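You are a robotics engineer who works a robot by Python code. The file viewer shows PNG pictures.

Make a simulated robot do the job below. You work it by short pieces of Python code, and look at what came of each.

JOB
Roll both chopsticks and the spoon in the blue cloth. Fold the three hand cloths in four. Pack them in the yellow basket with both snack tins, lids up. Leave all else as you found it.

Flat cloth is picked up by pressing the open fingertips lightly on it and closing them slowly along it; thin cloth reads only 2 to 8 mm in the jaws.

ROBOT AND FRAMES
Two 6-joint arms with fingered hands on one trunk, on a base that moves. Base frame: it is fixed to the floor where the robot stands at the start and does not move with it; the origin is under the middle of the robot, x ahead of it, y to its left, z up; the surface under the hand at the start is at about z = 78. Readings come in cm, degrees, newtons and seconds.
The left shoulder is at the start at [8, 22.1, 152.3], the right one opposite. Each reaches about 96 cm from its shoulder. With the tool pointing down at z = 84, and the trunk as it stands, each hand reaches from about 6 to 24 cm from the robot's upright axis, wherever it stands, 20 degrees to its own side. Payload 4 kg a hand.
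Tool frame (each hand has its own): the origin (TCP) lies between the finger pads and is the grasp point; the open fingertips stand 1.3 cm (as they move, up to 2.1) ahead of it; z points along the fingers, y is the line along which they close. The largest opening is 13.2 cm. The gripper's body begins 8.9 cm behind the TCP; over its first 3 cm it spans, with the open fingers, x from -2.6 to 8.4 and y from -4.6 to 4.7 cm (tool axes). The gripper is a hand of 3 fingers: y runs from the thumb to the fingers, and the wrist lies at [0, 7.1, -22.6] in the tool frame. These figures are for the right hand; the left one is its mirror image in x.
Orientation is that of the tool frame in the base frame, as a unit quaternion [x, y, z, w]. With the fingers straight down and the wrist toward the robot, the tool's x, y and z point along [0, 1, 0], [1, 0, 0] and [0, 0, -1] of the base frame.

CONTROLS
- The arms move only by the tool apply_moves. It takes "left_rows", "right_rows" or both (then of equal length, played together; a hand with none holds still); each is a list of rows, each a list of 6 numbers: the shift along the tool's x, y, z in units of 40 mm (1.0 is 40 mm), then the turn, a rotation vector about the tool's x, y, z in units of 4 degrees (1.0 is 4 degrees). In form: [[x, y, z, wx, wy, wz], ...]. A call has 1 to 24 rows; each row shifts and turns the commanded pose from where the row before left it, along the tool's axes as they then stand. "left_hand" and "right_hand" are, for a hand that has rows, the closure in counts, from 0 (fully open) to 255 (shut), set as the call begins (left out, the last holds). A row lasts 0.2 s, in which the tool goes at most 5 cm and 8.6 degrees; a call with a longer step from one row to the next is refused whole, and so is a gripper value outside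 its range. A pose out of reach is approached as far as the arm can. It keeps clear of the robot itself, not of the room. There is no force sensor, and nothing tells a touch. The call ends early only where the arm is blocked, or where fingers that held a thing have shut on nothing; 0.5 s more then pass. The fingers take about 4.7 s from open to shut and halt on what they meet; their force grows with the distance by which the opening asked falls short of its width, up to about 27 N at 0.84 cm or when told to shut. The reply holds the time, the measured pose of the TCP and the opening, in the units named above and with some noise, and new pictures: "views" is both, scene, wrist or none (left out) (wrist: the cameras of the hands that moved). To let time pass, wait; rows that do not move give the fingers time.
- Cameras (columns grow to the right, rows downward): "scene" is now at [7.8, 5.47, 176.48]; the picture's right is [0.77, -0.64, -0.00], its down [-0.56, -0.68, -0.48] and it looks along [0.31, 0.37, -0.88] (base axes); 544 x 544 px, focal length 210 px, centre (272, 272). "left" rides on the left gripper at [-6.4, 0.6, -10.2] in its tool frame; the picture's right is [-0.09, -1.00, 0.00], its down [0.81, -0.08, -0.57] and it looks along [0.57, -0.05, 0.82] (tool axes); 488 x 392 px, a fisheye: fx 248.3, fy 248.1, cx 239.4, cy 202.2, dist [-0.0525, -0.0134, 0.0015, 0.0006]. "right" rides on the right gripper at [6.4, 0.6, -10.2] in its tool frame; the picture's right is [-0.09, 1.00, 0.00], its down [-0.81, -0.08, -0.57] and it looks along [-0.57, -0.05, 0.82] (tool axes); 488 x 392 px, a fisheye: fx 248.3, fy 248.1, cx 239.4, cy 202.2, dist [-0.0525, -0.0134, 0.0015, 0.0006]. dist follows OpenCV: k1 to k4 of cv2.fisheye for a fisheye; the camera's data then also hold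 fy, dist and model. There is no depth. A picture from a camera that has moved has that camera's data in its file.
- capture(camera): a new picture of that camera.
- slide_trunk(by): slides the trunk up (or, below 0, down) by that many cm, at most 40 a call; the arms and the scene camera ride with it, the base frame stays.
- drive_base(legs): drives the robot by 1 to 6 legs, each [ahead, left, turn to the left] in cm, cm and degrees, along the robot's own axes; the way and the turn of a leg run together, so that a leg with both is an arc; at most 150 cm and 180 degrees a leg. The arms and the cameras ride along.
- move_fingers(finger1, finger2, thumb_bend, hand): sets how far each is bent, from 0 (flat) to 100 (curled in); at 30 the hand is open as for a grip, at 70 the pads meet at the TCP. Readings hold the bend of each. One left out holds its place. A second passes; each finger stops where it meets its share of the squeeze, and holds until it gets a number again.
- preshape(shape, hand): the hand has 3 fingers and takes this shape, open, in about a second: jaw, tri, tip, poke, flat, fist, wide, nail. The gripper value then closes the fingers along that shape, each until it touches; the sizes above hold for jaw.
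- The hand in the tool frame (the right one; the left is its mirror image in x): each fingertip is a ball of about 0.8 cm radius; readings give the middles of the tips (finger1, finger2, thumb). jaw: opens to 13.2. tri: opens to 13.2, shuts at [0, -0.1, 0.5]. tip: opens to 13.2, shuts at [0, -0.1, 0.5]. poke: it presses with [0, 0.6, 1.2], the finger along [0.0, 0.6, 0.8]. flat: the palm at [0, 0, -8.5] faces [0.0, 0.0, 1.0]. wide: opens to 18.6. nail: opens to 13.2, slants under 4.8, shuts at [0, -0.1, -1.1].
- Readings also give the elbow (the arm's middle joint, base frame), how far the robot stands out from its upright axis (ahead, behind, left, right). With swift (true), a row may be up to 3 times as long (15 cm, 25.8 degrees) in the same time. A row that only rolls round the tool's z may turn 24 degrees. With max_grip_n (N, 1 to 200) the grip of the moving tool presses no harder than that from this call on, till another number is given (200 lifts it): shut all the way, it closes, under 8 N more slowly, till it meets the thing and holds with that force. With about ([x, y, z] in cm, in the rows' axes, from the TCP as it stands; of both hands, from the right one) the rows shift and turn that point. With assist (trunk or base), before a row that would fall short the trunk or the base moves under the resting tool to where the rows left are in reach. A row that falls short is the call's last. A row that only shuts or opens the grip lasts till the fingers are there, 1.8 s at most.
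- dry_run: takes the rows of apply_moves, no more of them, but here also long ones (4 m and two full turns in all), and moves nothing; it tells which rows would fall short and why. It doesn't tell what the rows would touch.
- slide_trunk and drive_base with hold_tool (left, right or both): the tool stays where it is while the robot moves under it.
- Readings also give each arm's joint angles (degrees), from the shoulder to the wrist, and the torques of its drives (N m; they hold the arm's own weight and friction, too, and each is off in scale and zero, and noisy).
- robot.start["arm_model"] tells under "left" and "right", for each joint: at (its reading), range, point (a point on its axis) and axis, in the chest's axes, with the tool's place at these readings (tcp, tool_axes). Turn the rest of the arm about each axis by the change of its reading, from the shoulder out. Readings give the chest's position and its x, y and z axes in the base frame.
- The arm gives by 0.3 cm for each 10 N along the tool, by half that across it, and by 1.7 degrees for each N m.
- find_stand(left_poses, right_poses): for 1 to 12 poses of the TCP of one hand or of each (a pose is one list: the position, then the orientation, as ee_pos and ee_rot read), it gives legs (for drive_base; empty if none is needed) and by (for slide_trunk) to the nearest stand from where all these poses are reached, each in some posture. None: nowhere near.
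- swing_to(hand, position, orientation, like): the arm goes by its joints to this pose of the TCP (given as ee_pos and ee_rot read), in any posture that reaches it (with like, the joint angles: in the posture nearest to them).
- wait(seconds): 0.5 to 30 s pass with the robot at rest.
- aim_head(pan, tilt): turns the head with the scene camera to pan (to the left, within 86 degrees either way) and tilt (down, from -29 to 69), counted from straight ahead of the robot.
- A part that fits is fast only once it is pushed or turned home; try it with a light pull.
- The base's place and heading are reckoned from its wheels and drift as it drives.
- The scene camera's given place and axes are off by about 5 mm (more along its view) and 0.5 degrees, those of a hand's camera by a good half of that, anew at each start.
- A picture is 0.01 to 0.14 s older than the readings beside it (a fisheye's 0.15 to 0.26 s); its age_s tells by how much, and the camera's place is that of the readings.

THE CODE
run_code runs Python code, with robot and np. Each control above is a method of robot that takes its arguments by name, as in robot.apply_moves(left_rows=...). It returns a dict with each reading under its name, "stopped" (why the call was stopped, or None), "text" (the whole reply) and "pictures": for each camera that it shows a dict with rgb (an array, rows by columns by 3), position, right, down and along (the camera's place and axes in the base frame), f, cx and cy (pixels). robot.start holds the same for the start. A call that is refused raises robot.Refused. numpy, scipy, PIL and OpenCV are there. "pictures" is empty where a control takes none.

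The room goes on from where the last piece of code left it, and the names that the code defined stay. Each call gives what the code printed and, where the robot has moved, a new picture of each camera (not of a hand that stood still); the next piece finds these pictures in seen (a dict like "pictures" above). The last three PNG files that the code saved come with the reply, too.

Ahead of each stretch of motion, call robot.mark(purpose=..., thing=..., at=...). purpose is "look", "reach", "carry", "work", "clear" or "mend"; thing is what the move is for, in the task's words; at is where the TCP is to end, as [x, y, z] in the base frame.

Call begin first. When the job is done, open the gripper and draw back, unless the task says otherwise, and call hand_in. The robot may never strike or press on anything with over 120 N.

Request:
begin()

```text
The code runs in /workdir/runs/start0.
clock: 0.0
left_ee_pos: [39.84, 58.11, 89.05]
left_ee_rot: [0.707, 0.707, 0.0, 0.0]
left_opening: 13.2
left_shape: jaw
left_bend: [30.0, 30.0, 30.0]
left_fingertips: [[-1.2, 7.37, 0.48], [1.21, 7.43, 0.53], [0.0, -7.44, 0.38]]
left_joint angles: [42.9, 24.9, 0.0, 58.0, -28.0, -111.7, -46.6]
left_joint torques: [-0.23, 16.11, -0.14, 7.11, -0.25, -0.21, 0.16]
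left_elbow: [22.1, 35.2, 119.9]
right_ee_pos: [60.99, 2.04, 98.51]
right_ee_rot: [0.707, 0.707, -0.001, 0.0]
right_opening: 13.2
right_shape: jaw
right_bend: [30.0, 30.0, 30.0]
right_fingertips: [[1.13, 7.36, 0.49], [-1.18, 7.42, 0.46], [-0.02, -7.52, 0.44]]
right_joint angles: [-21.9, 51.0, 0.0, 27.8, 15.4, -115.8, 23.9]
right_joint torques: [0.58, 23.32, -1.51, 5.56, 0.1, -0.8, 0.11]
right_elbow: [37.3, -10.3, 131.6]
trunk travel left (down, up): [-77.5, 6.5]
robot x, y, heading: [-0.3, -0.05, 0.0]
stands out: [74.0, 29.0, 64.0, 31.0]
chest position: [0.46, 0.25, 152.27]
chest axes: [[1.0, 0.0, -0.003], [0.0, 1.0, -0.0016], [0.003, 0.0016, 1.0]]
head pan, tilt: [50.4, 61.1]
at 0 s; pictures: scene, right, left
```

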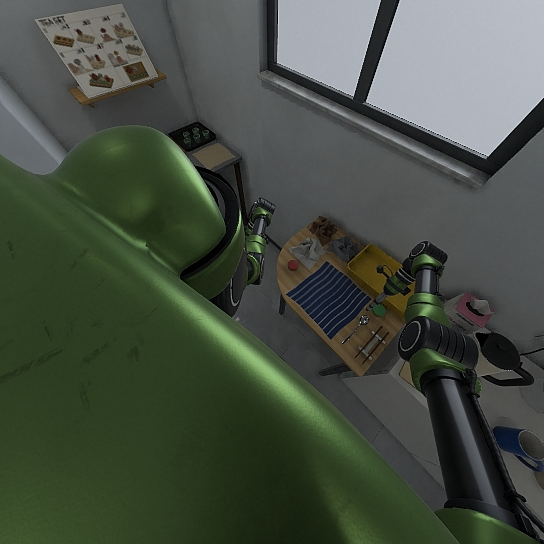

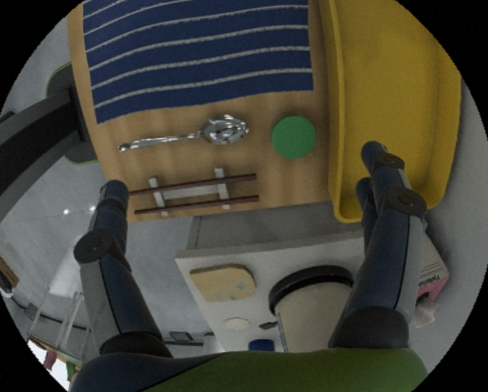

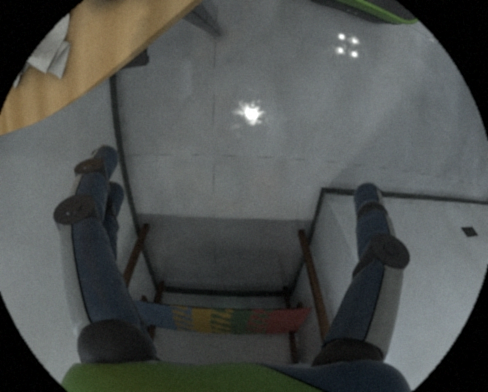

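```python
import numpy as np, cv2, os
from PIL import Image
print(robot.start.keys())
for k,v in robot.start['pictures'].items():
    print(k,{a:(b if a!='rgb' else b.shape) for a,b in v.items()})
print(robot.start['arm_model'])
s=robot.start['pictures']['scene']['rgb']
Image.fromarray(s[190:400,260:470]).resize((1260,1260),Image.LANCZOS).save('a.png')
Image.fromarray(robot.start['pictures']['right']['rgb']).resize((1220,980),Image.LANCZOS).save('b.png')
print([m for m in dir(robot) if not m.startswith('_')])
```

```text
dict_keys(['stopped', 'text', 'clock', 'left_ee_pos', 'left_ee_rot', 'left_opening', 'left_shape', 'left_bend', 'left_fingertips', 'left_joint angles', 'left_joint torques', 'left_elbow', 'right_ee_pos', 'right_ee_rot', 'right_opening', 'right_shape', 'right_bend', 'right_fingertips', 'right_joint angles', 'right_joint torques', 'right_elbow', 'trunk travel left (down, up)', 'robot x, y, heading', 'stands out', 'chest position', 'chest axes', 'head pan, tilt', 'pictures', 'arm_model'])
scene {'position': array([  7.8 ,   5.47, 176.48]), 'right': array([ 0.7707, -0.6372, -0.0013]), 'down': array([-0.5592, -0.6754, -0.4807]), 'along': array([ 0.3055,  0.3712, -0.8769]), 'f': 210.0, 'cx': 272.0, 'cy': 272.0, 'age_s': 0.112, 'rgb': (544, 544, 3)}
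right {'position': array([ 61.66,   8.45, 108.7 ]), 'right': array([ 0.9958, -0.0912, -0.0012]), 'down': array([-0.0737, -0.8134,  0.5769]), 'along': array([-0.0536, -0.5745, -0.8168]), 'f': 248.3, 'cx': 239.4, 'cy': 202.2, 'fy': 248.1, 'dist': array([-0.0525, -0.0134,  0.0015,  0.0006]), 'model': 'fisheye', 'age_s': 0.231, 'rgb': (392, 488, 3)}
left {'position': array([40.47, 51.78, 99.16]), 'right': array([-9.955e-01, -9.450e-02,  8.000e-04]), 'down': array([-0.077 ,  0.8153,  0.5739]), 'along': array([-0.0549,  0.5713, -0.8189]), 'f': 248.3, 'cx': 239.4, 'cy': 202.2, 'fy': 248.1, 'dist': array([-0.0525, -0.0134,  0.0015,  0.0006]), 'model': 'fisheye', 'age_s': 0.206, 'rgb': (392, 488, 3)}
{'left': {'at': [42.9, 24.88, 0.0, 57.98, -28.04, -111.73, -46.59], 'range': [[-107.0, 107.0], [-66.0, 124.0], [0.0, 0.0], [2.0, 147.0], [-164.0, 164.0], [-115.0, 115.0], [-172.0, 172.0]], 'point': [[7.51, 21.82, 10.43], [7.54, 21.83, 0.07], [11.04, 25.07, -10.12], [21.72, 34.97, -32.28], [29.34, 42.05, -37.37], [46.26, 57.76, -40.19], [41.79, 57.78, -45.57]], 'axis': [[-0.003, -0.0016, 1.0], [0.6807, -0.7325, 0.0009], [0.0, 0.0, 0.0], [0.6807, -0.7325, 0.0009], [-0.7272, -0.6756, 0.121], [0.5594, -0.6855, -0.4659], [0.6388, -0.0017, 0.7694]], 'slides': [False, False, False, False, False, False, False], 'tcp': [39.3, 57.82, -62.79], 'tool_axes': [[-0.0006, 1.0, 0.0028], [1.0, 0.0006, 0.0052], [0.0052, 0.0028, -1.0]]}, 'right': {'at': [-21.86, 50.99, 0.0, 27.84, 15.4, -115.8, 23.93], 'range': [[-107.0, 107.0], [-66.0, 124.0], [0.0, 0.0], [2.0, 147.0], [-164.0, 164.0], [-115.0, 115.0], [-172.0, 172.0]], 'point': [[7.51, -22.35, 10.36], [7.54, -22.33, 0.0], [15.67, -19.07, -7.05], [36.86, -10.56, -20.55], [46.16, -6.83, -26.36], [67.35, 1.67, -30.79], [62.88, 1.68, -36.17]], 'axis': [[0.003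, 0.0016, -1.0], [0.3723, -0.9281, -0.0004], [0.0, 0.0, 0.0], [0.3723, -0.9281, -0.0004], [0.9111, 0.3655, -0.1904], [0.312, -0.9135, -0.2611], [-0.6391, 0.0016, -0.7691]], 'slides': [False, False, False, False, False, False, False], 'tcp': [60.39, 1.72, -53.38], 'tool_axes': [[0.0, 1.0, 0.002], [1.0, 0.0, 0.0048], [0.0048, 0.002, -1.0]]}}
['Refused', 'start']
at 0 s; pictures: a.png, b.png
```

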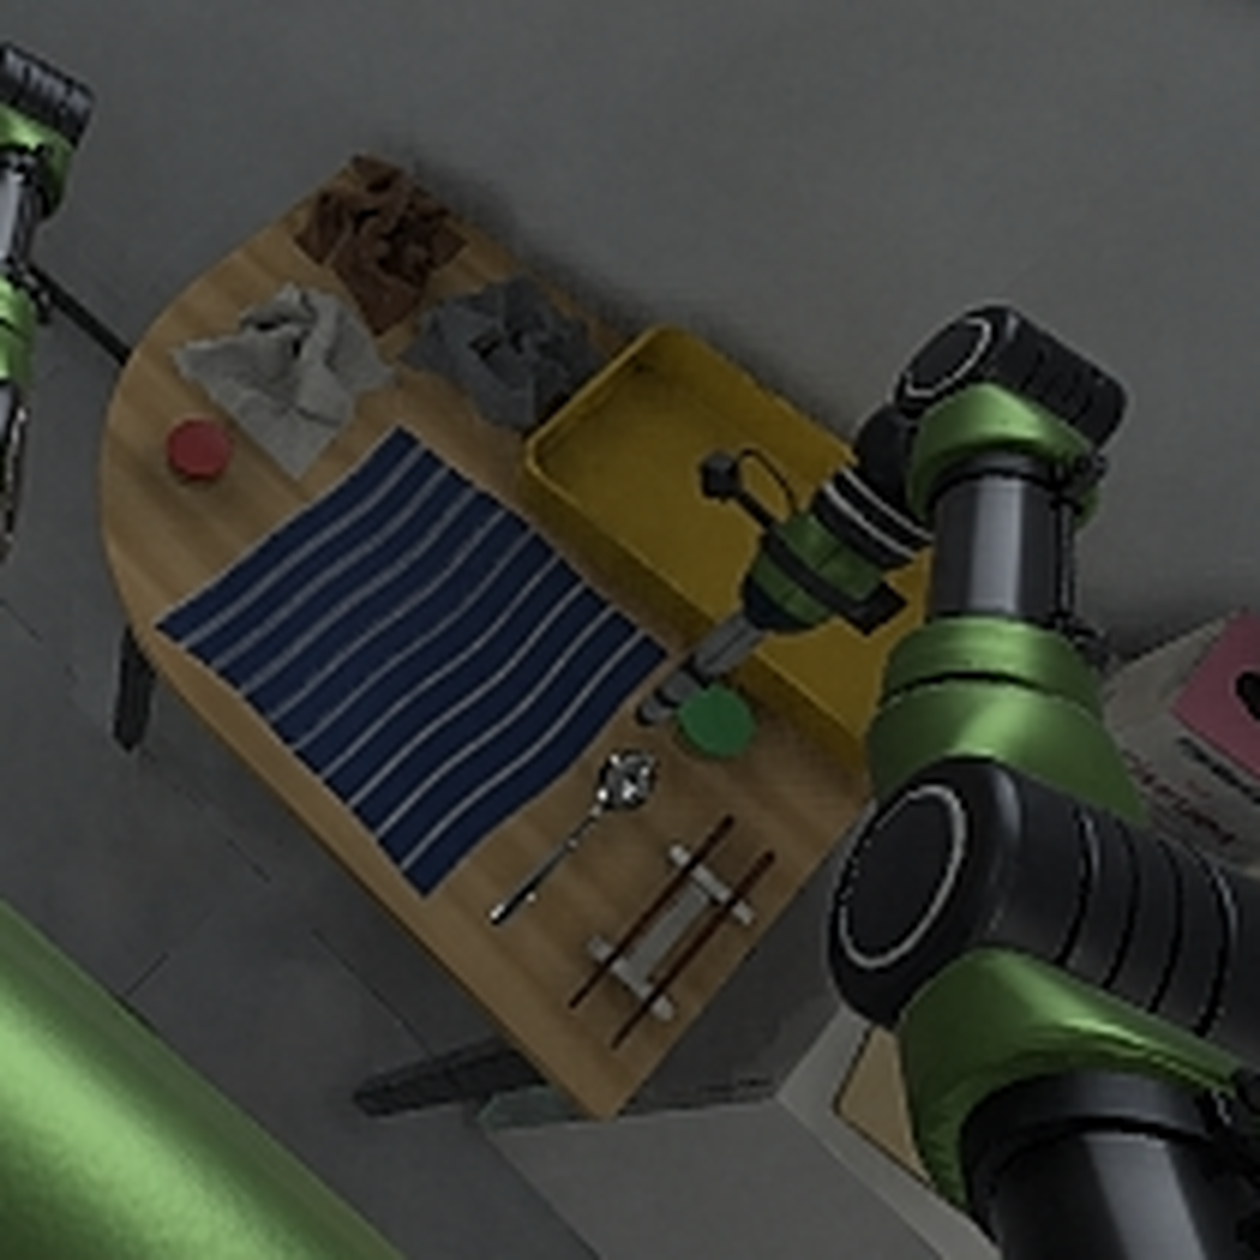

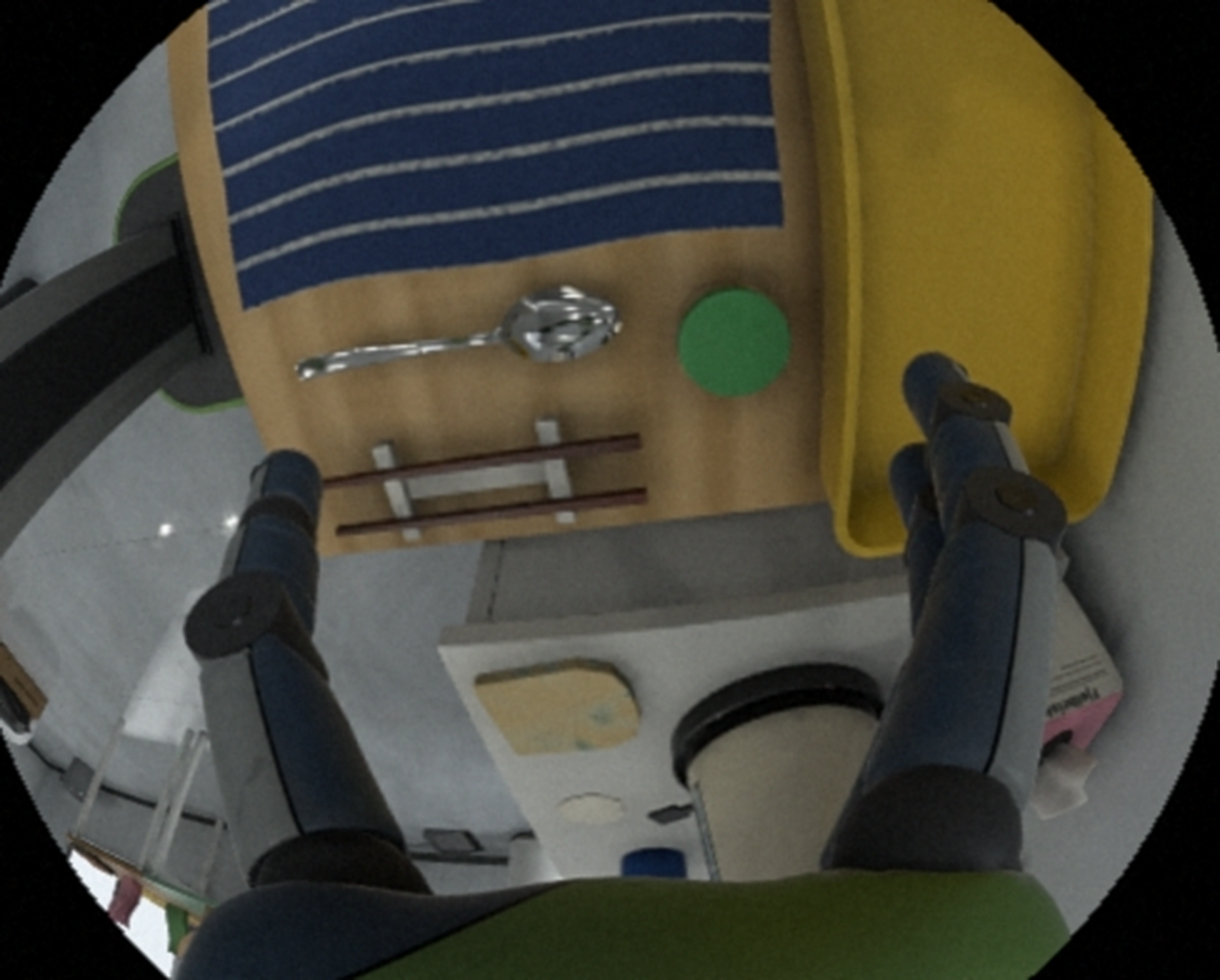

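```python
from scipy.spatial.transform import Rotation as Rot
from PIL import ImageDraw
def proj(c,P):
    P=np.asarray(P,float); d=P-np.array(c['position'])
    x=d@np.array(c['right']); y=d@np.array(c['down']); z=d@np.array(c['along'])
    if c.get('model')=='fisheye':
        r=np.hypot(x,y); th=np.arctan2(r,z); k=c['dist']
        td=th*(1+k[0]*th**2+k[1]*th**4+k[2]*th**6+k[3]*th**8)
        s=td/np.maximum(r,1e-9)
        u=c['f']*x*s+c['cx']; v=c['fy']*y*s+c['cy']
        bad=th>1.35
        u=np.where(bad,-999,u)
    else:
        u=c['f']*x/z+c['cx']; v=c['f']*y/z+c['cy']
        u=np.where(z<=0,-999,u)
    return np.stack([u,v],-1)
def ray(c,u,v):
    if c.get('model')=='fisheye':
        a=(u-c['cx'])/c['f']; b=(v-c['cy'])/c['fy']; td=np.hypot(a,b); k=c['dist']; th=td
        for _ in range(20):
            th=th-(th*(1+k[0]*th**2+k[1]*th**4+k[2]*th**6+k[3]*th**8)-td)/(1+3*k[0]*th**2+5*k[1]*th**4+7*k[2]*th**6+9*k[3]*th**8)
        s=np.sin(th)/max(td,1e-9); d=np.array([a*s,b*s,np.cos(th)])
    else:
        d=np.array([(u-c['cx'])/c['f'],(v-c['cy'])/c['f'],1.])
    w=d[0]*np.array(c['right'])+d[1]*np.array(c['down'])+d[2]*np.array(c['along'])
    return w/np.linalg.norm(w)
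def hit(c,u,v,z=78):
    w=ray(c,u,v); p=np.array(c['position']); return p+w*(z-p[2])/w[2]
def tri(*obs):
    A=np.zeros((3,3)); b=np.zeros(3)
    for c,u,v in obs:
        w=ray(c,u,v); M=np.eye(3)-np.outer(w,w); A+=M; b+=M@np.array(c['position'])
    P=np.linalg.solve(A,b)
    return P,[np.round(proj(c,P)-[u,v],1) for c,u,v in obs]
def ortho(c,x0,x1,y0,y1,z=78,s=12,grid=5,gain=1.0,name=None,marks=()):
    # picture up = +x, picture left = +y
    H=int((x1-x0)*s); W=int((y1-y0)*s)
    X=x1-(np.arange(H)+.5)/s; Y=y1-(np.arange(W)+.5)/s
    P=np.stack([X[:,None]+0*Y[None],Y[None]+0*X[:,None],np.full((H,W),z)],-1)
    uv=proj(c,P).astype(np.float32)
    im=cv2.remap(np.asarray(c['rgb']).astype(np.float32),uv[...,0],uv[...,1],cv2.INTER_CUBIC)
    im=np.clip(255*(np.clip(im,0,255)/255)**(1/gain),0,255).astype(np.uint8)
    I=Image.fromarray(im)
    if grid:
        D=ImageDraw.Draw(I,'RGBA')
        for x in np.arange(np.ceil(x0/grid)*grid,x1,grid):
            D.line([(0,(x1-x)*s),(W,(x1-x)*s)],fill=(255,255,255,50)); D.text((2,(x1-x)*s),'%g'%x,fill=(255,255,0,255))
        for y in np.arange(np.ceil(y0/grid)*grid,y1,grid):
            D.line([((y1-y)*s,0),((y1-y)*s,H)],fill=(255,255,255,50)); D.text(((y1-y)*s+2,2),'%g'%y,fill=(255,255,0,255))
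        for m in marks:
            a=((y1-m[1])*s,(x1-m[0])*s); D.ellipse([a[0]-4,a[1]-4,a[0]+4,a[1]+4],outline=(255,0,255,255),width=2)
    if name: I.save(name)
    return I
S0=robot.start['pictures']
ortho(S0['scene'],25,100,-25,70,s=12,gain=1.5,name='a.png')
ortho(S0['right'],25,100,-25,35,s=14,gain=1.3,name='b.png')
```

```text
at 0 s; pictures: a.png, b.png
```

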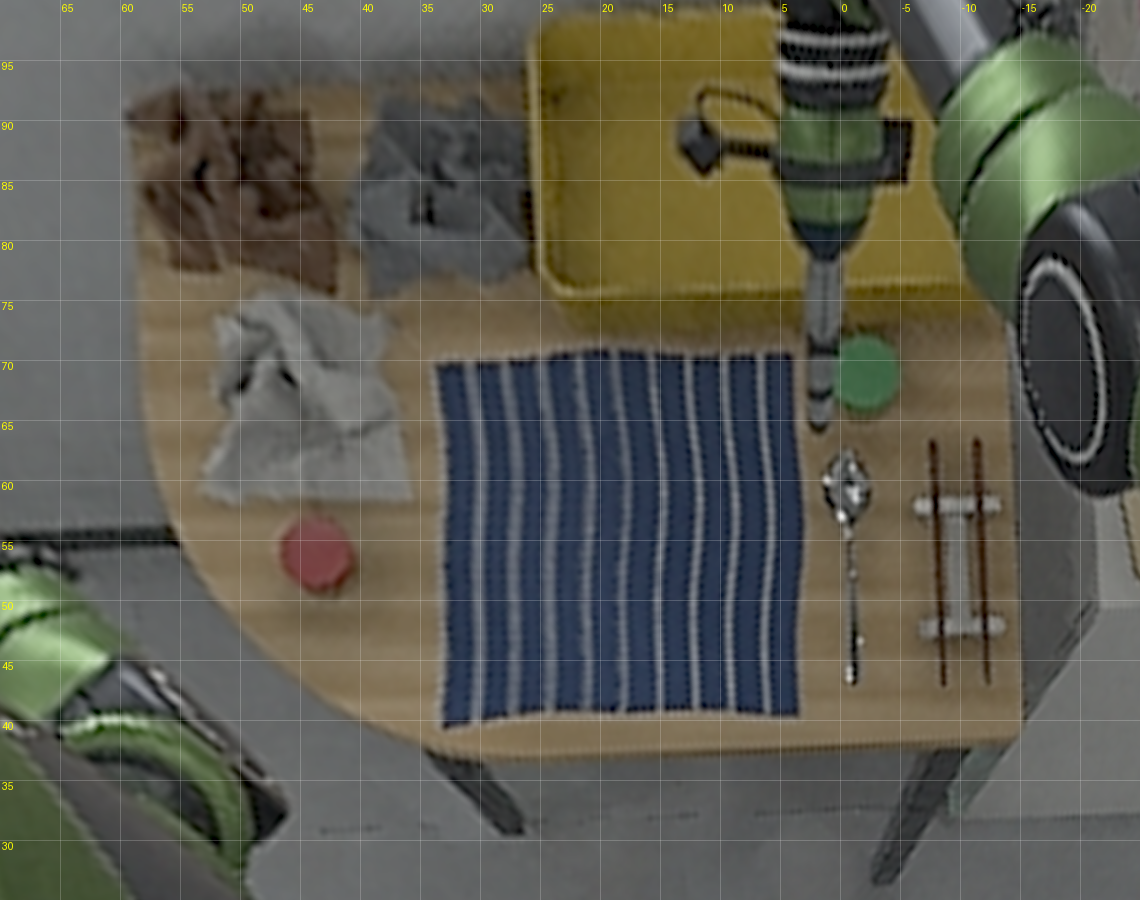

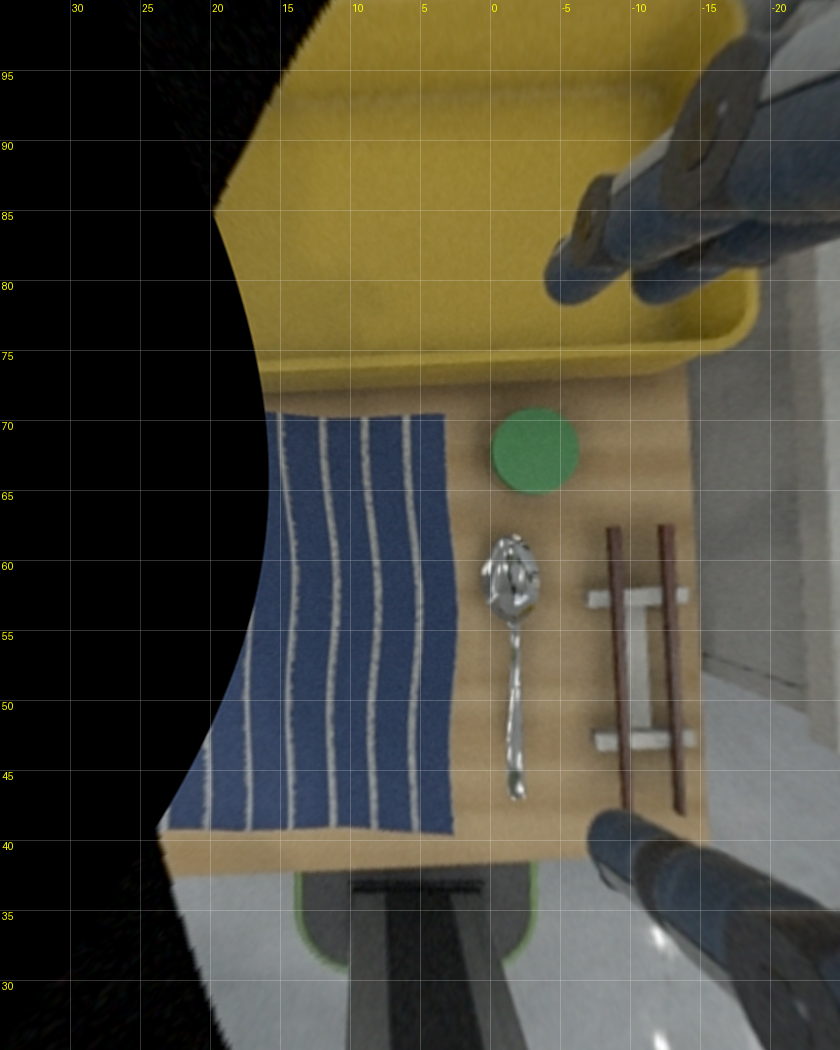

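```python
from scipy.optimize import least_squares
AM=robot.start['arm_model']
JI=[0,1,3,4,5,6]
def fk(h,q,pts=False):
    m=AM[h]; R=np.eye(3); t=np.zeros(3); out=[]
    for i,j in enumerate(JI):
        a=np.array(m['axis'][j]); a=a/np.linalg.norm(a); p=np.array(m['point'][j])
        out.append(R@p+t)
        Rj=Rot.from_rotvec(a*np.radians(q[i]-m['at'][j])).as_matrix()
        t=R@(p-Rj@p)+t; R=R@Rj
    P=R@np.array(m['tcp'])+t; T=R@np.array(m['tool_axes']).T
    return (P,T,out) if pts else (P,T)
def lims(h):
    r=np.array(AM[h]['range'])[JI]; return r[:,0],r[:,1]
def ik(h,P,T,chest,q0):
    lo,hi=lims(h); P=np.array(P,float)-np.array(chest)
    def f(q):
        p,t=fk(h,q); return np.r_[p-P,20*Rot.from_matrix(t@T.T).as_rotvec()]
    r=least_squares(f,np.clip(q0,lo+.01,hi-.01),bounds=(lo,hi),xtol=1e-5,ftol=1e-6,max_nfev=60)
    return r.x,np.linalg.norm(r.fun)
def down(yaw=0,tilt=0,tdir=0):
    # tool y points along heading yaw (deg from +x); then the hand's top leans by tilt toward heading tdir
    y=np.array([np.cos(np.radians(yaw)),np.sin(np.radians(yaw)),0]); z=np.array([0,0,-1.]); T=np.stack([np.cross(y,z),y,z],1)
    ax=np.array([-np.sin(np.radians(tdir)),np.cos(np.radians(tdir)),0])
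    return Rot.from_rotvec(ax*np.radians(tilt)).as_matrix()@T
q0={h:np.array(AM[h]['at'])[JI] for h in AM}
import time
t0=time.time()
for cz in (145,135,125,115):
    print('chest z',cz)
    for P in ([45,-10,80],[60,-10,80],[85,-10,80],[45,10,80],[65,10,80],[85,25,80]):
        s=''
        for yaw in (-180,-135,-90,-45,0,45,90,135):
            best=None
            for qs in ([-20,40,60,0,-60,0],[-20,40,60,60,-60,-90],[-20,40,60,-60,-60,90],[-20,40,60,0,-30,150],[-20,40,60,0,-30,-150]):
                q,e=ik('right',P,down(yaw),[0.5,0.25,cz],np.array(qs,float))
                if e<.1: best=q;break
            s+=' %4d:'%yaw+('%4d/%4d/%4d'%tuple(best[3:]) if best is not None else '     --       ')
        print(P,s)
print(time.time()-t0)
```

```text
chest z 145
[45, -10, 80]  -180: -17/ -51/-151 -135:  24/ -55/ 139  -90:  39/ -83/  94  -45:  33/-109/  59    0:     --          45:     --          90: -36/-104/ -66  135: -38/ -77/-101
[60, -10, 80]  -180: -13/ -46/-159 -135:  28/ -53/ 132  -90:  40/ -78/  87  -45:  30/ -94/  47    0:     --          45:     --          90: -37/ -90/ -64  135: -39/ -67/-104
[85, -10, 80]  -180:     --        -135:     --         -90:     --         -45:     --           0:     --          45:     --          90:     --         135:     --       
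[45, 10, 80]  -180: -32/ -60/-123 -135:     --         -90:  35/ -65/ 114  -45:  38/ -91/  75    0:  23/-108/  37   45:  -2/-112/  -3   90: -27/-106/ -44  135: -39/ -87/ -82
[65, 10, 80]  -180:     --        -135:     --         -90:     --         -45:     --           0:     --          45:     --          90:     --         135:     --       
[85, 25, 80]  -180:     --        -135:     --         -90:     --         -45:     --           0:     --          45:     --          90:     --         135:     --       
chest z 135
[45, -10, 80]  -180: -15/ -67/-157 -135:  21/ -71/ 146  -90:  39/ -96/ 105  -45:     --           0:     --          45:     --          90:     --         135: -37/ -91/-112
[60, -10, 80]  -180: -10/ -63/-163 -135:  24/ -68/ 141  -90:  39/ -92/  99  -45:  33/-114/  60    0:     --          45:     --          90: -38/-106/ -77  135: -36/ -81/-115
[85, -10, 80]  -180:     --        -135:     --         -90:     --         -45:     --           0:     --          45:     --          90:     --         135:     --       
[45, 10, 80]  -180: -29/ -75/-132 -135:     --         -90:  32/ -79/ 124  -45:  40/-105/  86    0:     --          45:     --          90:     --         135: -40/-100/ -93
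[65, 10, 80]  -180: -24/ -56/-139 -135:  14/ -52/ 157  -90:  38/ -69/ 103  -45:     --           0:     --          45:     --          90:     --         135: -41/ -73/ -88
[85, 25, 80]  -180:     --        -135:     --         -90:     --         -45:     --           0:     --          45:     --          90:     --         135:     --       
chest z 125
[45, -10, 80]  -180: -14/ -84/-161 -135:  20/ -87/ 152  -90:  42/-109/ 116  -45:     --           0:     --          45:     --          90:     --         135: -39/-104/-123
[60, -10, 80]  -180:  -9/ -78/-166 -135:  22/ -83/ 147  -90:  41/-104/ 109  -45:     --           0:     --          45:     --          90:     --         135: -35/ -94/-124
[85, -10, 80]  -180:     --        -135:     --         -90:     --         -45:     --           0:     --          45:     --          90:     --         135:     --       
[45, 10, 80]  -180: -28/ -89/-140 -135:     --         -90:  32/ -92/ 133  -45:     --           0:     --          45:     --          90:     --         135: -43/-112/-104
[65, 10, 80]  -180: -21/ -71/-146 -135:  11/ -68/ 161  -90:  36/ -83/ 115  -45:  37/-101/  71    0:     --          45:     --          90:     --         135: -39/ -90/-102
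[85, 25, 80]  -180:     --        -135:     --         -90:     --         -45:     --           0:     --          45:     --          90:     --         135:     --       
chest z 115
[45, -10, 80]  -180: -14/-103/-166 -135:  20/-104/ 159  -90:     --         -45:     --           0:     --          45:     --          90:     --         135:     --       
[60, -10, 80]  -180:  -9/ -93/-168 -135:  22/ -97/ 153  -90:  44/-114/ 119  -45:     --           0:     --          45:     --          90:     --         135: -37/-106/-133
[85, -10, 80]  -180:  -8/ -50/-167 -135:     --         -90:     --         -45:     --           0:     --          45:     --          90:     --         135:     --       
[45, 10, 80]  -180: -28/-103/-147 -135:     --         -90:  33/-105/ 141  -45:     --           0:     --          45:     --          90:     --         135:     --       
[65, 10, 80]  -180: -20/ -84/-151 -135:  11/ -81/ 164  -90:  36/ -95/ 123  -45:  41/-114/  82    0:     --          45:     --          90:     --         135: -40/-100/-111
[85, 25, 80]  -180:     --        -135:     --         -90:     --         -45:     --           0:     --          45:     --          90:     --         135:     --       
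19.674309968948364
at 0 s; pictures: none, as the robot has not moved
```

```python
def rod(a,t):
    K=np.array([[0,-a[2],a[1]],[a[2],0,-a[0]],[-a[1],a[0],0]]); return np.eye(3)+np.sin(t)*K+(1-np.cos(t))*K@K
MD={h:dict(a=[np.array(AM[h]['axis'][j])/np.linalg.norm(AM[h]['axis'][j]) for j in JI],p=[np.array(AM[h]['point'][j]) for j in JI],at=np.array(AM[h]['at'])[JI],tcp=np.array(AM[h]['tcp']),T=Rot.from_matrix(np.array(AM[h]['tool_axes']).T).as_matrix()) for h in AM}
def fkj(h,q):
    m=MD[h]; R=np.eye(3); t=np.zeros(3); ps=[]; ax=[]
    for i in range(6):
        p=m['p'][i]; ps.append(R@p+t); ax.append(R@m['a'][i])
        Rj=rod(m['a'][i],np.radians(q[i]-m['at'][i])); t=R@(p-Rj@p)+t; R=R@Rj
    return R@m['tcp']+t,R@m['T'],np.array(ps),np.array(ax)
def ikn(h,P,T,chest,q,n=30):
    P=np.array(P,float)-np.array(chest); q=np.array(q,float)
    for _ in range(n):
        p,t,ps,ax=fkj(h,q)
        e=np.r_[P-p,20*Rot.from_matrix(T@t.T).as_rotvec()]
        if np.linalg.norm(e)<.01: break
        J=np.r_[np.cross(ax,p-ps).T,20*ax.T]
        dq=np.degrees(J.T@np.linalg.solve(J@J.T+.5*np.eye(6),e))
        q+=dq*min(1,30/np.abs(dq).max()); q[2]=max(q[2],2)
    return q,np.linalg.norm(e)
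def margin(h,q):
    lo,hi=lims(h); return np.minimum(q-lo,hi-q)
def seed(h,yaw):
    y=(yaw+180)%360-180 if abs(yaw)>200 else yaw
    s=np.array([-10,30,70,-35*np.sin(np.radians(yaw)),-70,-0.85*yaw])
    if h=='left': s=np.array([-10,30,70,-35*np.sin(np.radians(yaw)),-70,-0.85*yaw])
    return s
# left sign check
for h,P,yw in (('left',[55,25,80],-180),('left',[55,25,80],90),('right',[55,10,80],180),('right',[52,-8,80],90)):
    q,e=ikn(h,P,down(yw),[10,18,140],seed(h,yw)); print(h,yw,q.round(),round(e,2))
for ch in ([8,18,140],[12,18,140],[12,18,145],[16,18,145]):
    print('chest',ch)
    for yw in (90,135,180,-135,-90):
        s='yaw %4d '%yw
        for P in ([52,-12,81],[52,-2,80],[42,10,80],[55,10,80],[68,10,80],[46,18,80],[85,5,82],[60,35,80]):
            q,e=ikn('right',P,down(yw),ch,seed('right',yw))
            s+='| %4d %4d %4d '%(q[2],q[4],q[5]) if e<.1 else '|      --        '
        print(s)
c=S0['scene']
print('side table',hit(c,240,157,75),hit(c,200,172,75),'legs',hit(c,260+125/6,190+745/6,0),hit(c,260+360/6,190+1105/6,0))
print('counter corner',tri((c,260+778/6,190+1098/6),(S0['right'],441/2.5,648/2.5)))
```

```text
left -180 [-26.  -7. 103. -19. -61. 210.] 0.0
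left 90 [ -12.   -0.   96.   39.  -87. -257.] 0.0
right 180 [ -25.   -7.  104.  -18.  -61. -151.] 0.0
right 90 [ -6.  -6. 102. -40. -99. -90.] 0.0
chest [8, 18, 140]
yaw   90 |  100  -95  -96 |   97 -104  -83 |  103 -119  -62 |   83 -111  -70 |   51  -98  -68 |   88 -121  -56 |      --        |      --        
yaw  135 |  108  -67 -136 |  105  -75 -119 |  110  -92  -96 |   94  -84 -106 |   68  -75 -107 |   97  -96  -92 |      --        |   38  -82  -79 
yaw  180 |  109  -59 -197 |  109  -56 -174 |  115  -62 -138 |  100  -60 -152 |   77  -54 -158 |  105  -68 -132 |      --        |   59  -60 -124 
yaw -135 |  104  -82  113 |  106  -71  126 |  116  -57  154 |  100  -62  146 |   76  -59  139 |  107  -57  167 |      --        |   65  -49  174 
yaw  -90 |   96 -110   77 |   98  -99   88 |  112  -84  105 |   93  -88  101 |   64  -83   94 |  103  -78  115 |      --        |   57  -64  116 
chest [12, 18, 140]
yaw   90 |  107  -95  -96 |  103 -105  -81 |  107 -121  -57 |   90 -113  -68 |   63 -103  -70 |   94 -123  -53 |      --        |   16  -98  -37 
yaw  135 |  113  -66 -136 |  110  -76 -117 |  113  -95  -91 |   99  -87 -103 |   77  -78 -108 |  101  -99  -89 |   26  -57 -104 |   50  -88  -80 
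yaw  180 |  114  -58 -199 |  114  -55 -173 |  119  -64 -130 |  106  -61 -149 |   86  -57 -157 |  109  -70 -127 |   46  -43 -166 |   67  -65 -122 
yaw -135 |  110  -83  110 |  111  -70  125 |  120  -53  158 |  106  -61  147 |   84  -61  141 |  111  -55  172 |   38  -52  125 |   73  -51  178 
yaw  -90 |  102 -112   76 |  104 -100   87 |  116  -81  106 |   99  -87  103 |   74  -85   97 |  108  -76  117 |      --        |   67  -65  121 
chest [12, 18, 145]
yaw   90 |   98  -89  -90 |   94  -99  -76 |   98 -114  -52 |   81 -107  -63 |   51  -95  -64 |   85 -116  -48 |      --        |      --        
yaw  135 |  104  -59 -132 |  101  -69 -112 |  104  -89  -85 |   91  -80  -98 |   67  -71 -102 |   93  -93  -83 |      --        |   33  -79  -72 
yaw  180 |  106  -50 -202 |  105  -46 -172 |  110  -57 -126 |   97  -53 -145 |   76  -48 -154 |  100  -63 -122 |   25  -29 -162 |   56  -57 -116 
yaw -135 |  101  -77  105 |  103  -63  120 |  111  -46  156 |   97  -53  144 |   75  -53  137 |  103  -47  171 |      --        |   63  -42  178 
yaw  -90 |   93 -105   70 |   96  -94   82 |  107  -75  101 |   90  -81   97 |   64  -78   91 |   99  -69  112 |      --        |   55  -58  114 
chest [16, 18, 145]
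yaw   90 |  103  -88  -90 |   99 -100  -74 |  102 -117  -47 |   87 -109  -61 |   63 -100  -65 |   89 -119  -43 |      --        |      --        
yaw  135 |  109  -57 -132 |  106  -69 -109 |  107  -93  -79 |   96  -83  -95 |   76  -74 -102 |   96  -96  -79 |   32  -56 -102 |   46  -85  -73 
yaw  180 |  110  -50 -206 |  109  -45 -171 |  112  -60 -116 |  102  -54 -141 |   84  -50 -152 |  103  -66 -116 |   48  -40 -165 |   63  -61 -115 
yaw -135 |  106  -78  101 |  107  -63  118 |  114  -42  165 |  102  -52  146 |   83  -54  139 |  106  -46  179 |   42  -49  123 |   70  -44  183 
yaw  -90 |   99 -107   68 |  101  -94   81 |  111  -71  102 |   96  -80   98 |   73  -80   94 |  103  -66  115 |      --        |   64  -58  119 
side table [ 89.56619082 144.11992352  75.        ] [ 55.99668294 148.28142087  75.        ] legs [48.70493548 43.31960624  0.        ] [ 41.09342986 -10.8956958    0.        ]
counter corner (array([ 48.08077345, -21.29993946,  81.4821118 ]), [array([0.5, 0. ]), array([-0.7, -0.9])])
at 0 s; pictures: none, as the robot has not moved
```

```python
ST=dict(robot.start)
CMD={}
def upd(r):
    global ST
    for k,v in r.items():
        if k!='pictures': ST[k]=v
    return r
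def meas(h):
    return np.array(ST[h+'_ee_pos'],float),Rot.from_quat(ST[h+'_ee_rot']).as_matrix()
def sync(hs=('left','right')):
    for h in hs: CMD[h]=meas(h)
def qnow(h): return np.array(ST[h+'_joint angles'])[JI]
def slerp(A,B,t): return A@Rot.from_rotvec(t*Rot.from_matrix(A.T@B).as_rotvec()).as_matrix()
def ang(A,B): return np.degrees(np.linalg.norm(Rot.from_matrix(A.T@B).as_rotvec()))
def plan(W,v=3.5,w=7.0,start=None):
    # W: {hand:[(P,T),...]}, v: scalar or one per segment. Segments of the hands are played together.
    n=len(next(iter(W.values()))); vs=v if hasattr(v,'__len__') else [v]*n
    cur={h:(start or CMD)[h] for h in W}; out={h:[] for h in W}
    for i in range(n):
        tg={h:(np.array(W[h][i][0],float),cur[h][1] if W[h][i][1] is None else W[h][i][1]) for h in W}
        k=max(1,max(int(np.ceil(max(np.linalg.norm(tg[h][0]-cur[h][0])/vs[i],ang(cur[h][1],tg[h][1])/w)-1e-6)) for h in W))
        for h in W:
            for j in range(1,k+1):
                out[h].append((cur[h][0]+(tg[h][0]-cur[h][0])*j/k,slerp(cur[h][1],tg[h][1],j/k)))
        cur=tg
    return out
def torows(p0,poses):
    rows=[]; P,T=p0
    for Q,U in poses:
        rows.append([float(x) for x in np.r_[T.T@(Q-P)/4,np.degrees(Rot.from_matrix(T.T@U).as_rotvec())/4]]); P,T=Q,U
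    return rows
def chestT():
    return np.array(ST['chest position']),np.array(ST['chest axes']).T
def check(pl,chest=None,q=None,verbose=True):
    ok=True; c,A=chestT()
    if chest is not None: c=np.array(chest)
    res={}
    for h,ps in pl.items():
        qq=qnow(h) if q is None else q[h]; mm=np.full(6,999.); me=0; mj=0
        for P,T in ps:
            q2,e=ikn(h,A.T@(P-c),A.T@T,[0,0,0],qq); mj=max(mj,np.abs(q2-qq).max()); qq=q2; mm=np.minimum(mm,margin(h,qq)); me=max(me,e)
        if verbose: print(' check',h,len(ps),'rows; margins',mm.round(),'err %.2f'%me,'max dq %.0f'%mj,'end q',qq.round())
        ok&=(mm.min()>-0.9 and me<.1); res[h]=qq
    return ok,res
def show(hs=('left','right')):
    for h in hs:
        P,T=meas(h); C=CMD.get(h,(P,T))
        print(h,'pos',P.round(2),'meas-cmd',(P-C[0]).round(2),'%.1f deg'%ang(T,C[1]),'open',ST[h+'_opening'],'q',qnow(h).round())
def play(pl,lh=None,rh=None,force=False,**kw):
    ok,_=check(pl,verbose=False)
    if not ok and not force:
        check(pl); raise RuntimeError('plan leaves the joint ranges')
    n=len(next(iter(pl.values()))); i=0; parts=int(np.ceil(n/24)); step=int(np.ceil(n/parts))
    while i<n:
        a=dict(kw)
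        for h in pl:
            a[h+'_rows']=torows(CMD[h],pl[h][i:i+step])
        if i==0:
            if lh is not None: a['left_hand']=int(round(lh))
            if rh is not None: a['right_hand']=int(round(rh))
        r=upd(robot.apply_moves(**a))
        for h in pl: CMD[h]=pl[h][min(n,i+step)-1]
        if r['stopped']:
            print('STOPPED',r['stopped']); print(r['text']); sync(list(pl)); raise RuntimeError('stopped')
        i+=step
    return r
def go(L=None,R=None,v=3.5,w=7.0,**kw):
    W={}
    if L is not None: W['left']=L
    if R is not None: W['right']=R
    return play(plan(W,v,w),**kw)
def cap(cam,n=1):
    rs=[robot.capture(camera=cam) for _ in range(n)]
    ps=[r['pictures'][cam] for r in rs]
    c=dict(ps[-1]); c['rgb']=np.mean([p['rgb'].astype(np.float32) for p in ps],0)
    for k in ('position','right','down','along'): c[k]=np.mean([np.array(p[k]) for p in ps],0)
    return c
def save(c,name,scale=2.5,gain=1.3,crop=None):
    im=np.asarray(c['rgb']).astype(np.float32)
    if crop: im=im[crop[1]:crop[3],crop[0]:crop[2]]
    im=(255*(np.clip(im,0,255)/255)**(1/gain)).astype(np.uint8)
    Image.fromarray(im).resize((int(im.shape[1]*scale),int(im.shape[0]*scale)),Image.BICUBIC).save(name)
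robot.mark(purpose='reach',thing='chopsticks and spoon',at=[73,20,98.5])
r=upd(robot.drive_base(legs=[[12,18,0]])); print(r['text'])
robot.mark(purpose='look',thing='the table',at=[73,20,98.5])
r=upd(robot.aim_head(pan=0,tilt=62)); sync()
c=cap('scene',6); C1=c
ortho(c,30,100,-25,70,s=12,gain=1.5,name='a.png')
CR1=cap('right',4); save(CR1,'b.png')
```

```text
clock: 2.5
left_ee_pos: [51.82, 76.17, 89.1]
left_ee_rot: [0.708, 0.706, -0.001, -0.001]
left_opening: 13.2
left_shape: jaw
left_bend: [30.0, 30.0, 30.0]
left_fingertips: [[-1.2, 7.37, 0.48], [1.21, 7.43, 0.53], [0.0, -7.44, 0.38]]
left_joint angles: [42.9, 24.8, 0.0, 58.1, -28.1, -111.8, -46.6]
left_joint torques: [0.33, 16.31, 0.24, 6.62, -0.22, -0.15, 0.19]
left_elbow: [34.0, 53.4, 119.8]
right_ee_pos: [72.76, 20.01, 98.54]
right_ee_rot: [0.708, 0.706, -0.001, 0.0]
right_opening: 13.2
right_shape: jaw
right_bend: [30.0, 30.0, 30.0]
right_fingertips: [[1.13, 7.36, 0.49], [-1.18, 7.42, 0.46], [-0.02, -7.52, 0.44]]
right_joint angles: [-21.8, 50.9, 0.0, 27.9, 15.4, -115.9, 23.9]
right_joint torques: [0.06, 23.8, -1.46, 5.58, 0.09, -0.77, 0.12]
right_elbow: [49.0, 7.8, 131.6]
trunk travel left (down, up): [-77.5, 6.5]
robot x, y, heading: [11.92, 18.75, -0.4]
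stands out: [74.0, 29.0, 64.0, 31.0]
chest position: [12.22, 18.48, 152.28]
chest axes: [[1.0, -0.004, -0.0025], [0.004, 1.0, -0.0008], [0.0025, 0.0008, 1.0]]
head pan, tilt: [50.4, 61.1]
at 4 s; pictures: scene, right, left, a.png, b.png
```

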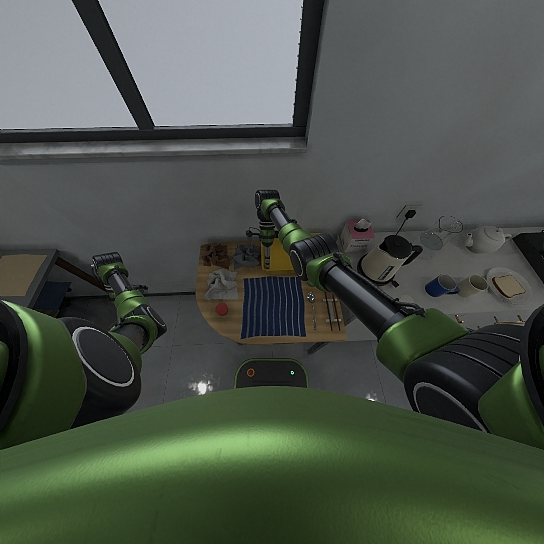

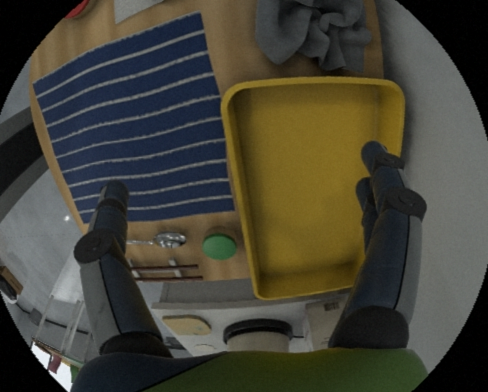

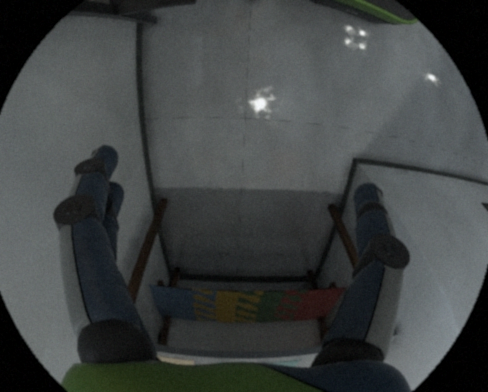

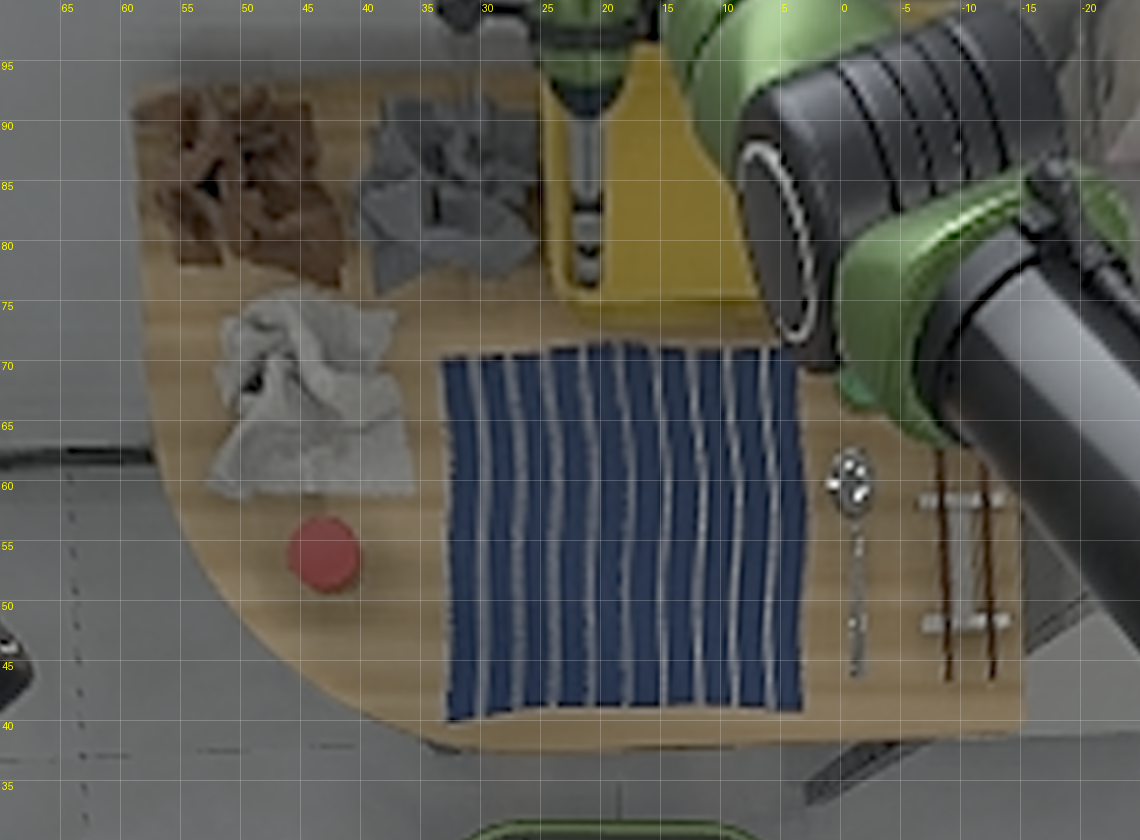

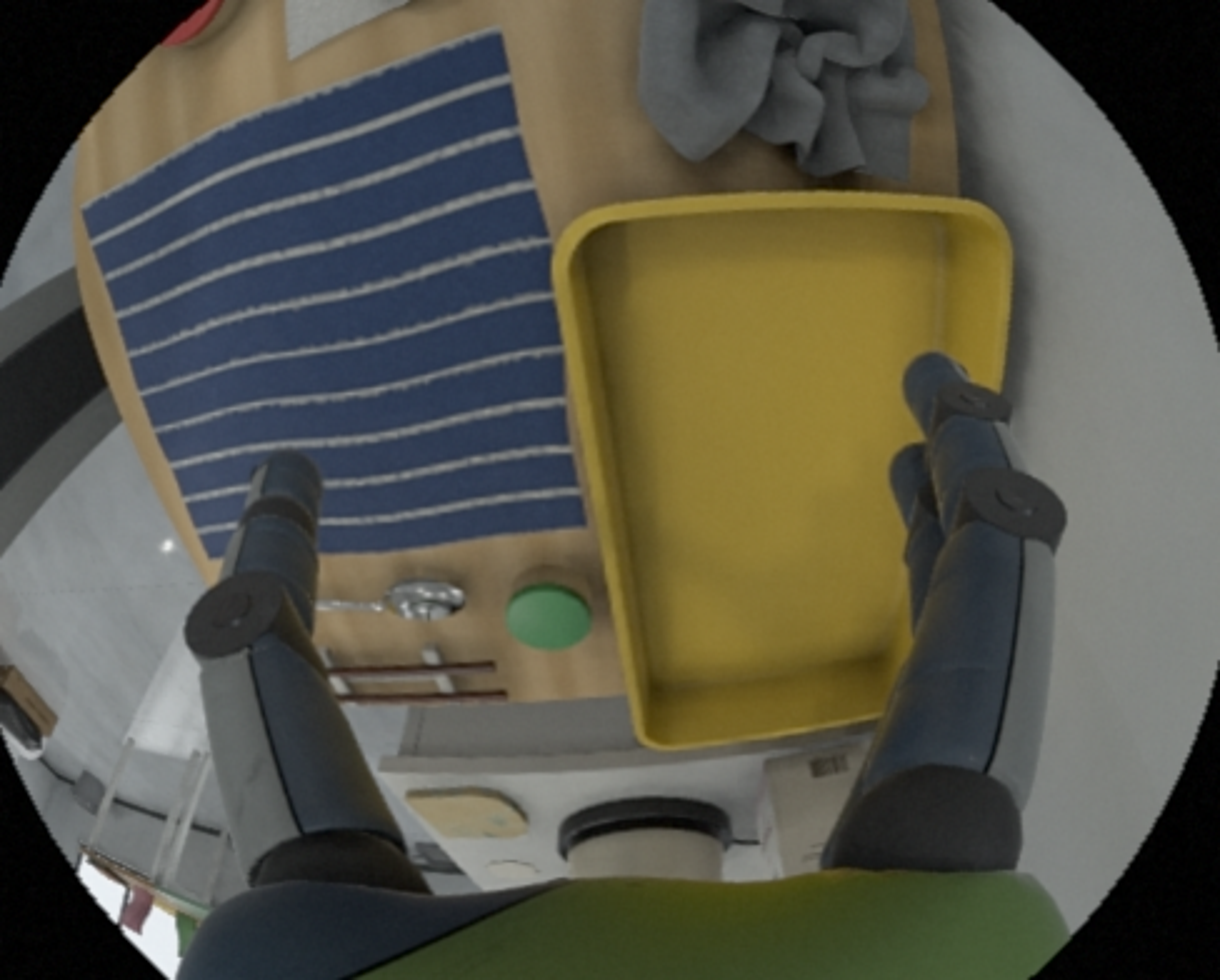

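```python
CR0=S0['right']
save(CR0,'a.png',scale=6,crop=(90,70,340,230))
save(CR1,'b.png',scale=8,crop=(70,190,270,310))
o=lambda c,u,v,s=2.5:(c,(u+.5)/s-.5,(v+.5)/s-.5)
print('blue far right',tri(o(CR0,783,226),o(CR1,586,527)))
print('blue near right',tri(o(CR0,245,311),o(CR1,210,560)))
print('green top',tri(o(CR0,734,342),o(CR1,548,620)))
print('stick1 far',tri(o(CR0,640,442),o(CR1,495,665)))
print('stick2 far',tri(o(CR0,647,496),o(CR1,506,694)))
print('spoon tip',tri(o(CR0,621,322),o(CR1,466,598)))
print('basket near right rim',tri(o(CR0,845,548),o(CR1,645,745)))
```

```text
blue far right (array([70.42760139,  3.26488193, 77.87096093]), [array([-0.4, -0.2]), array([0.3, 0.2])])
blue near right (array([40.34091872,  2.49421321, 77.85666513]), [array([-0.2, -0. ]), array([0.2, 0. ])])
green top (array([67.29419926, -2.30475837, 80.26116528]), [array([0., 0.]), array([-0., -0.])])
stick1 far (array([62.28006454, -8.33333529, 78.92846187]), [array([-0.4, -0.3]), array([0.3, 0.2])])
stick2 far (array([ 62.45331247, -11.81430666,  79.10173855]), [array([-0.6, -0.4]), array([0.4, 0.3])])
spoon tip (array([61.74864641, -1.33674202, 78.82129579]), [array([-0.6, -0.3]), array([0.5, 0.2])])
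basket near right rim (array([ 73.15051451, -12.95194871,  83.82221182]), [array([-0.7, -0.6]), array([0.5, 0.5])])
at 4 s; pictures: a.png, b.png
```

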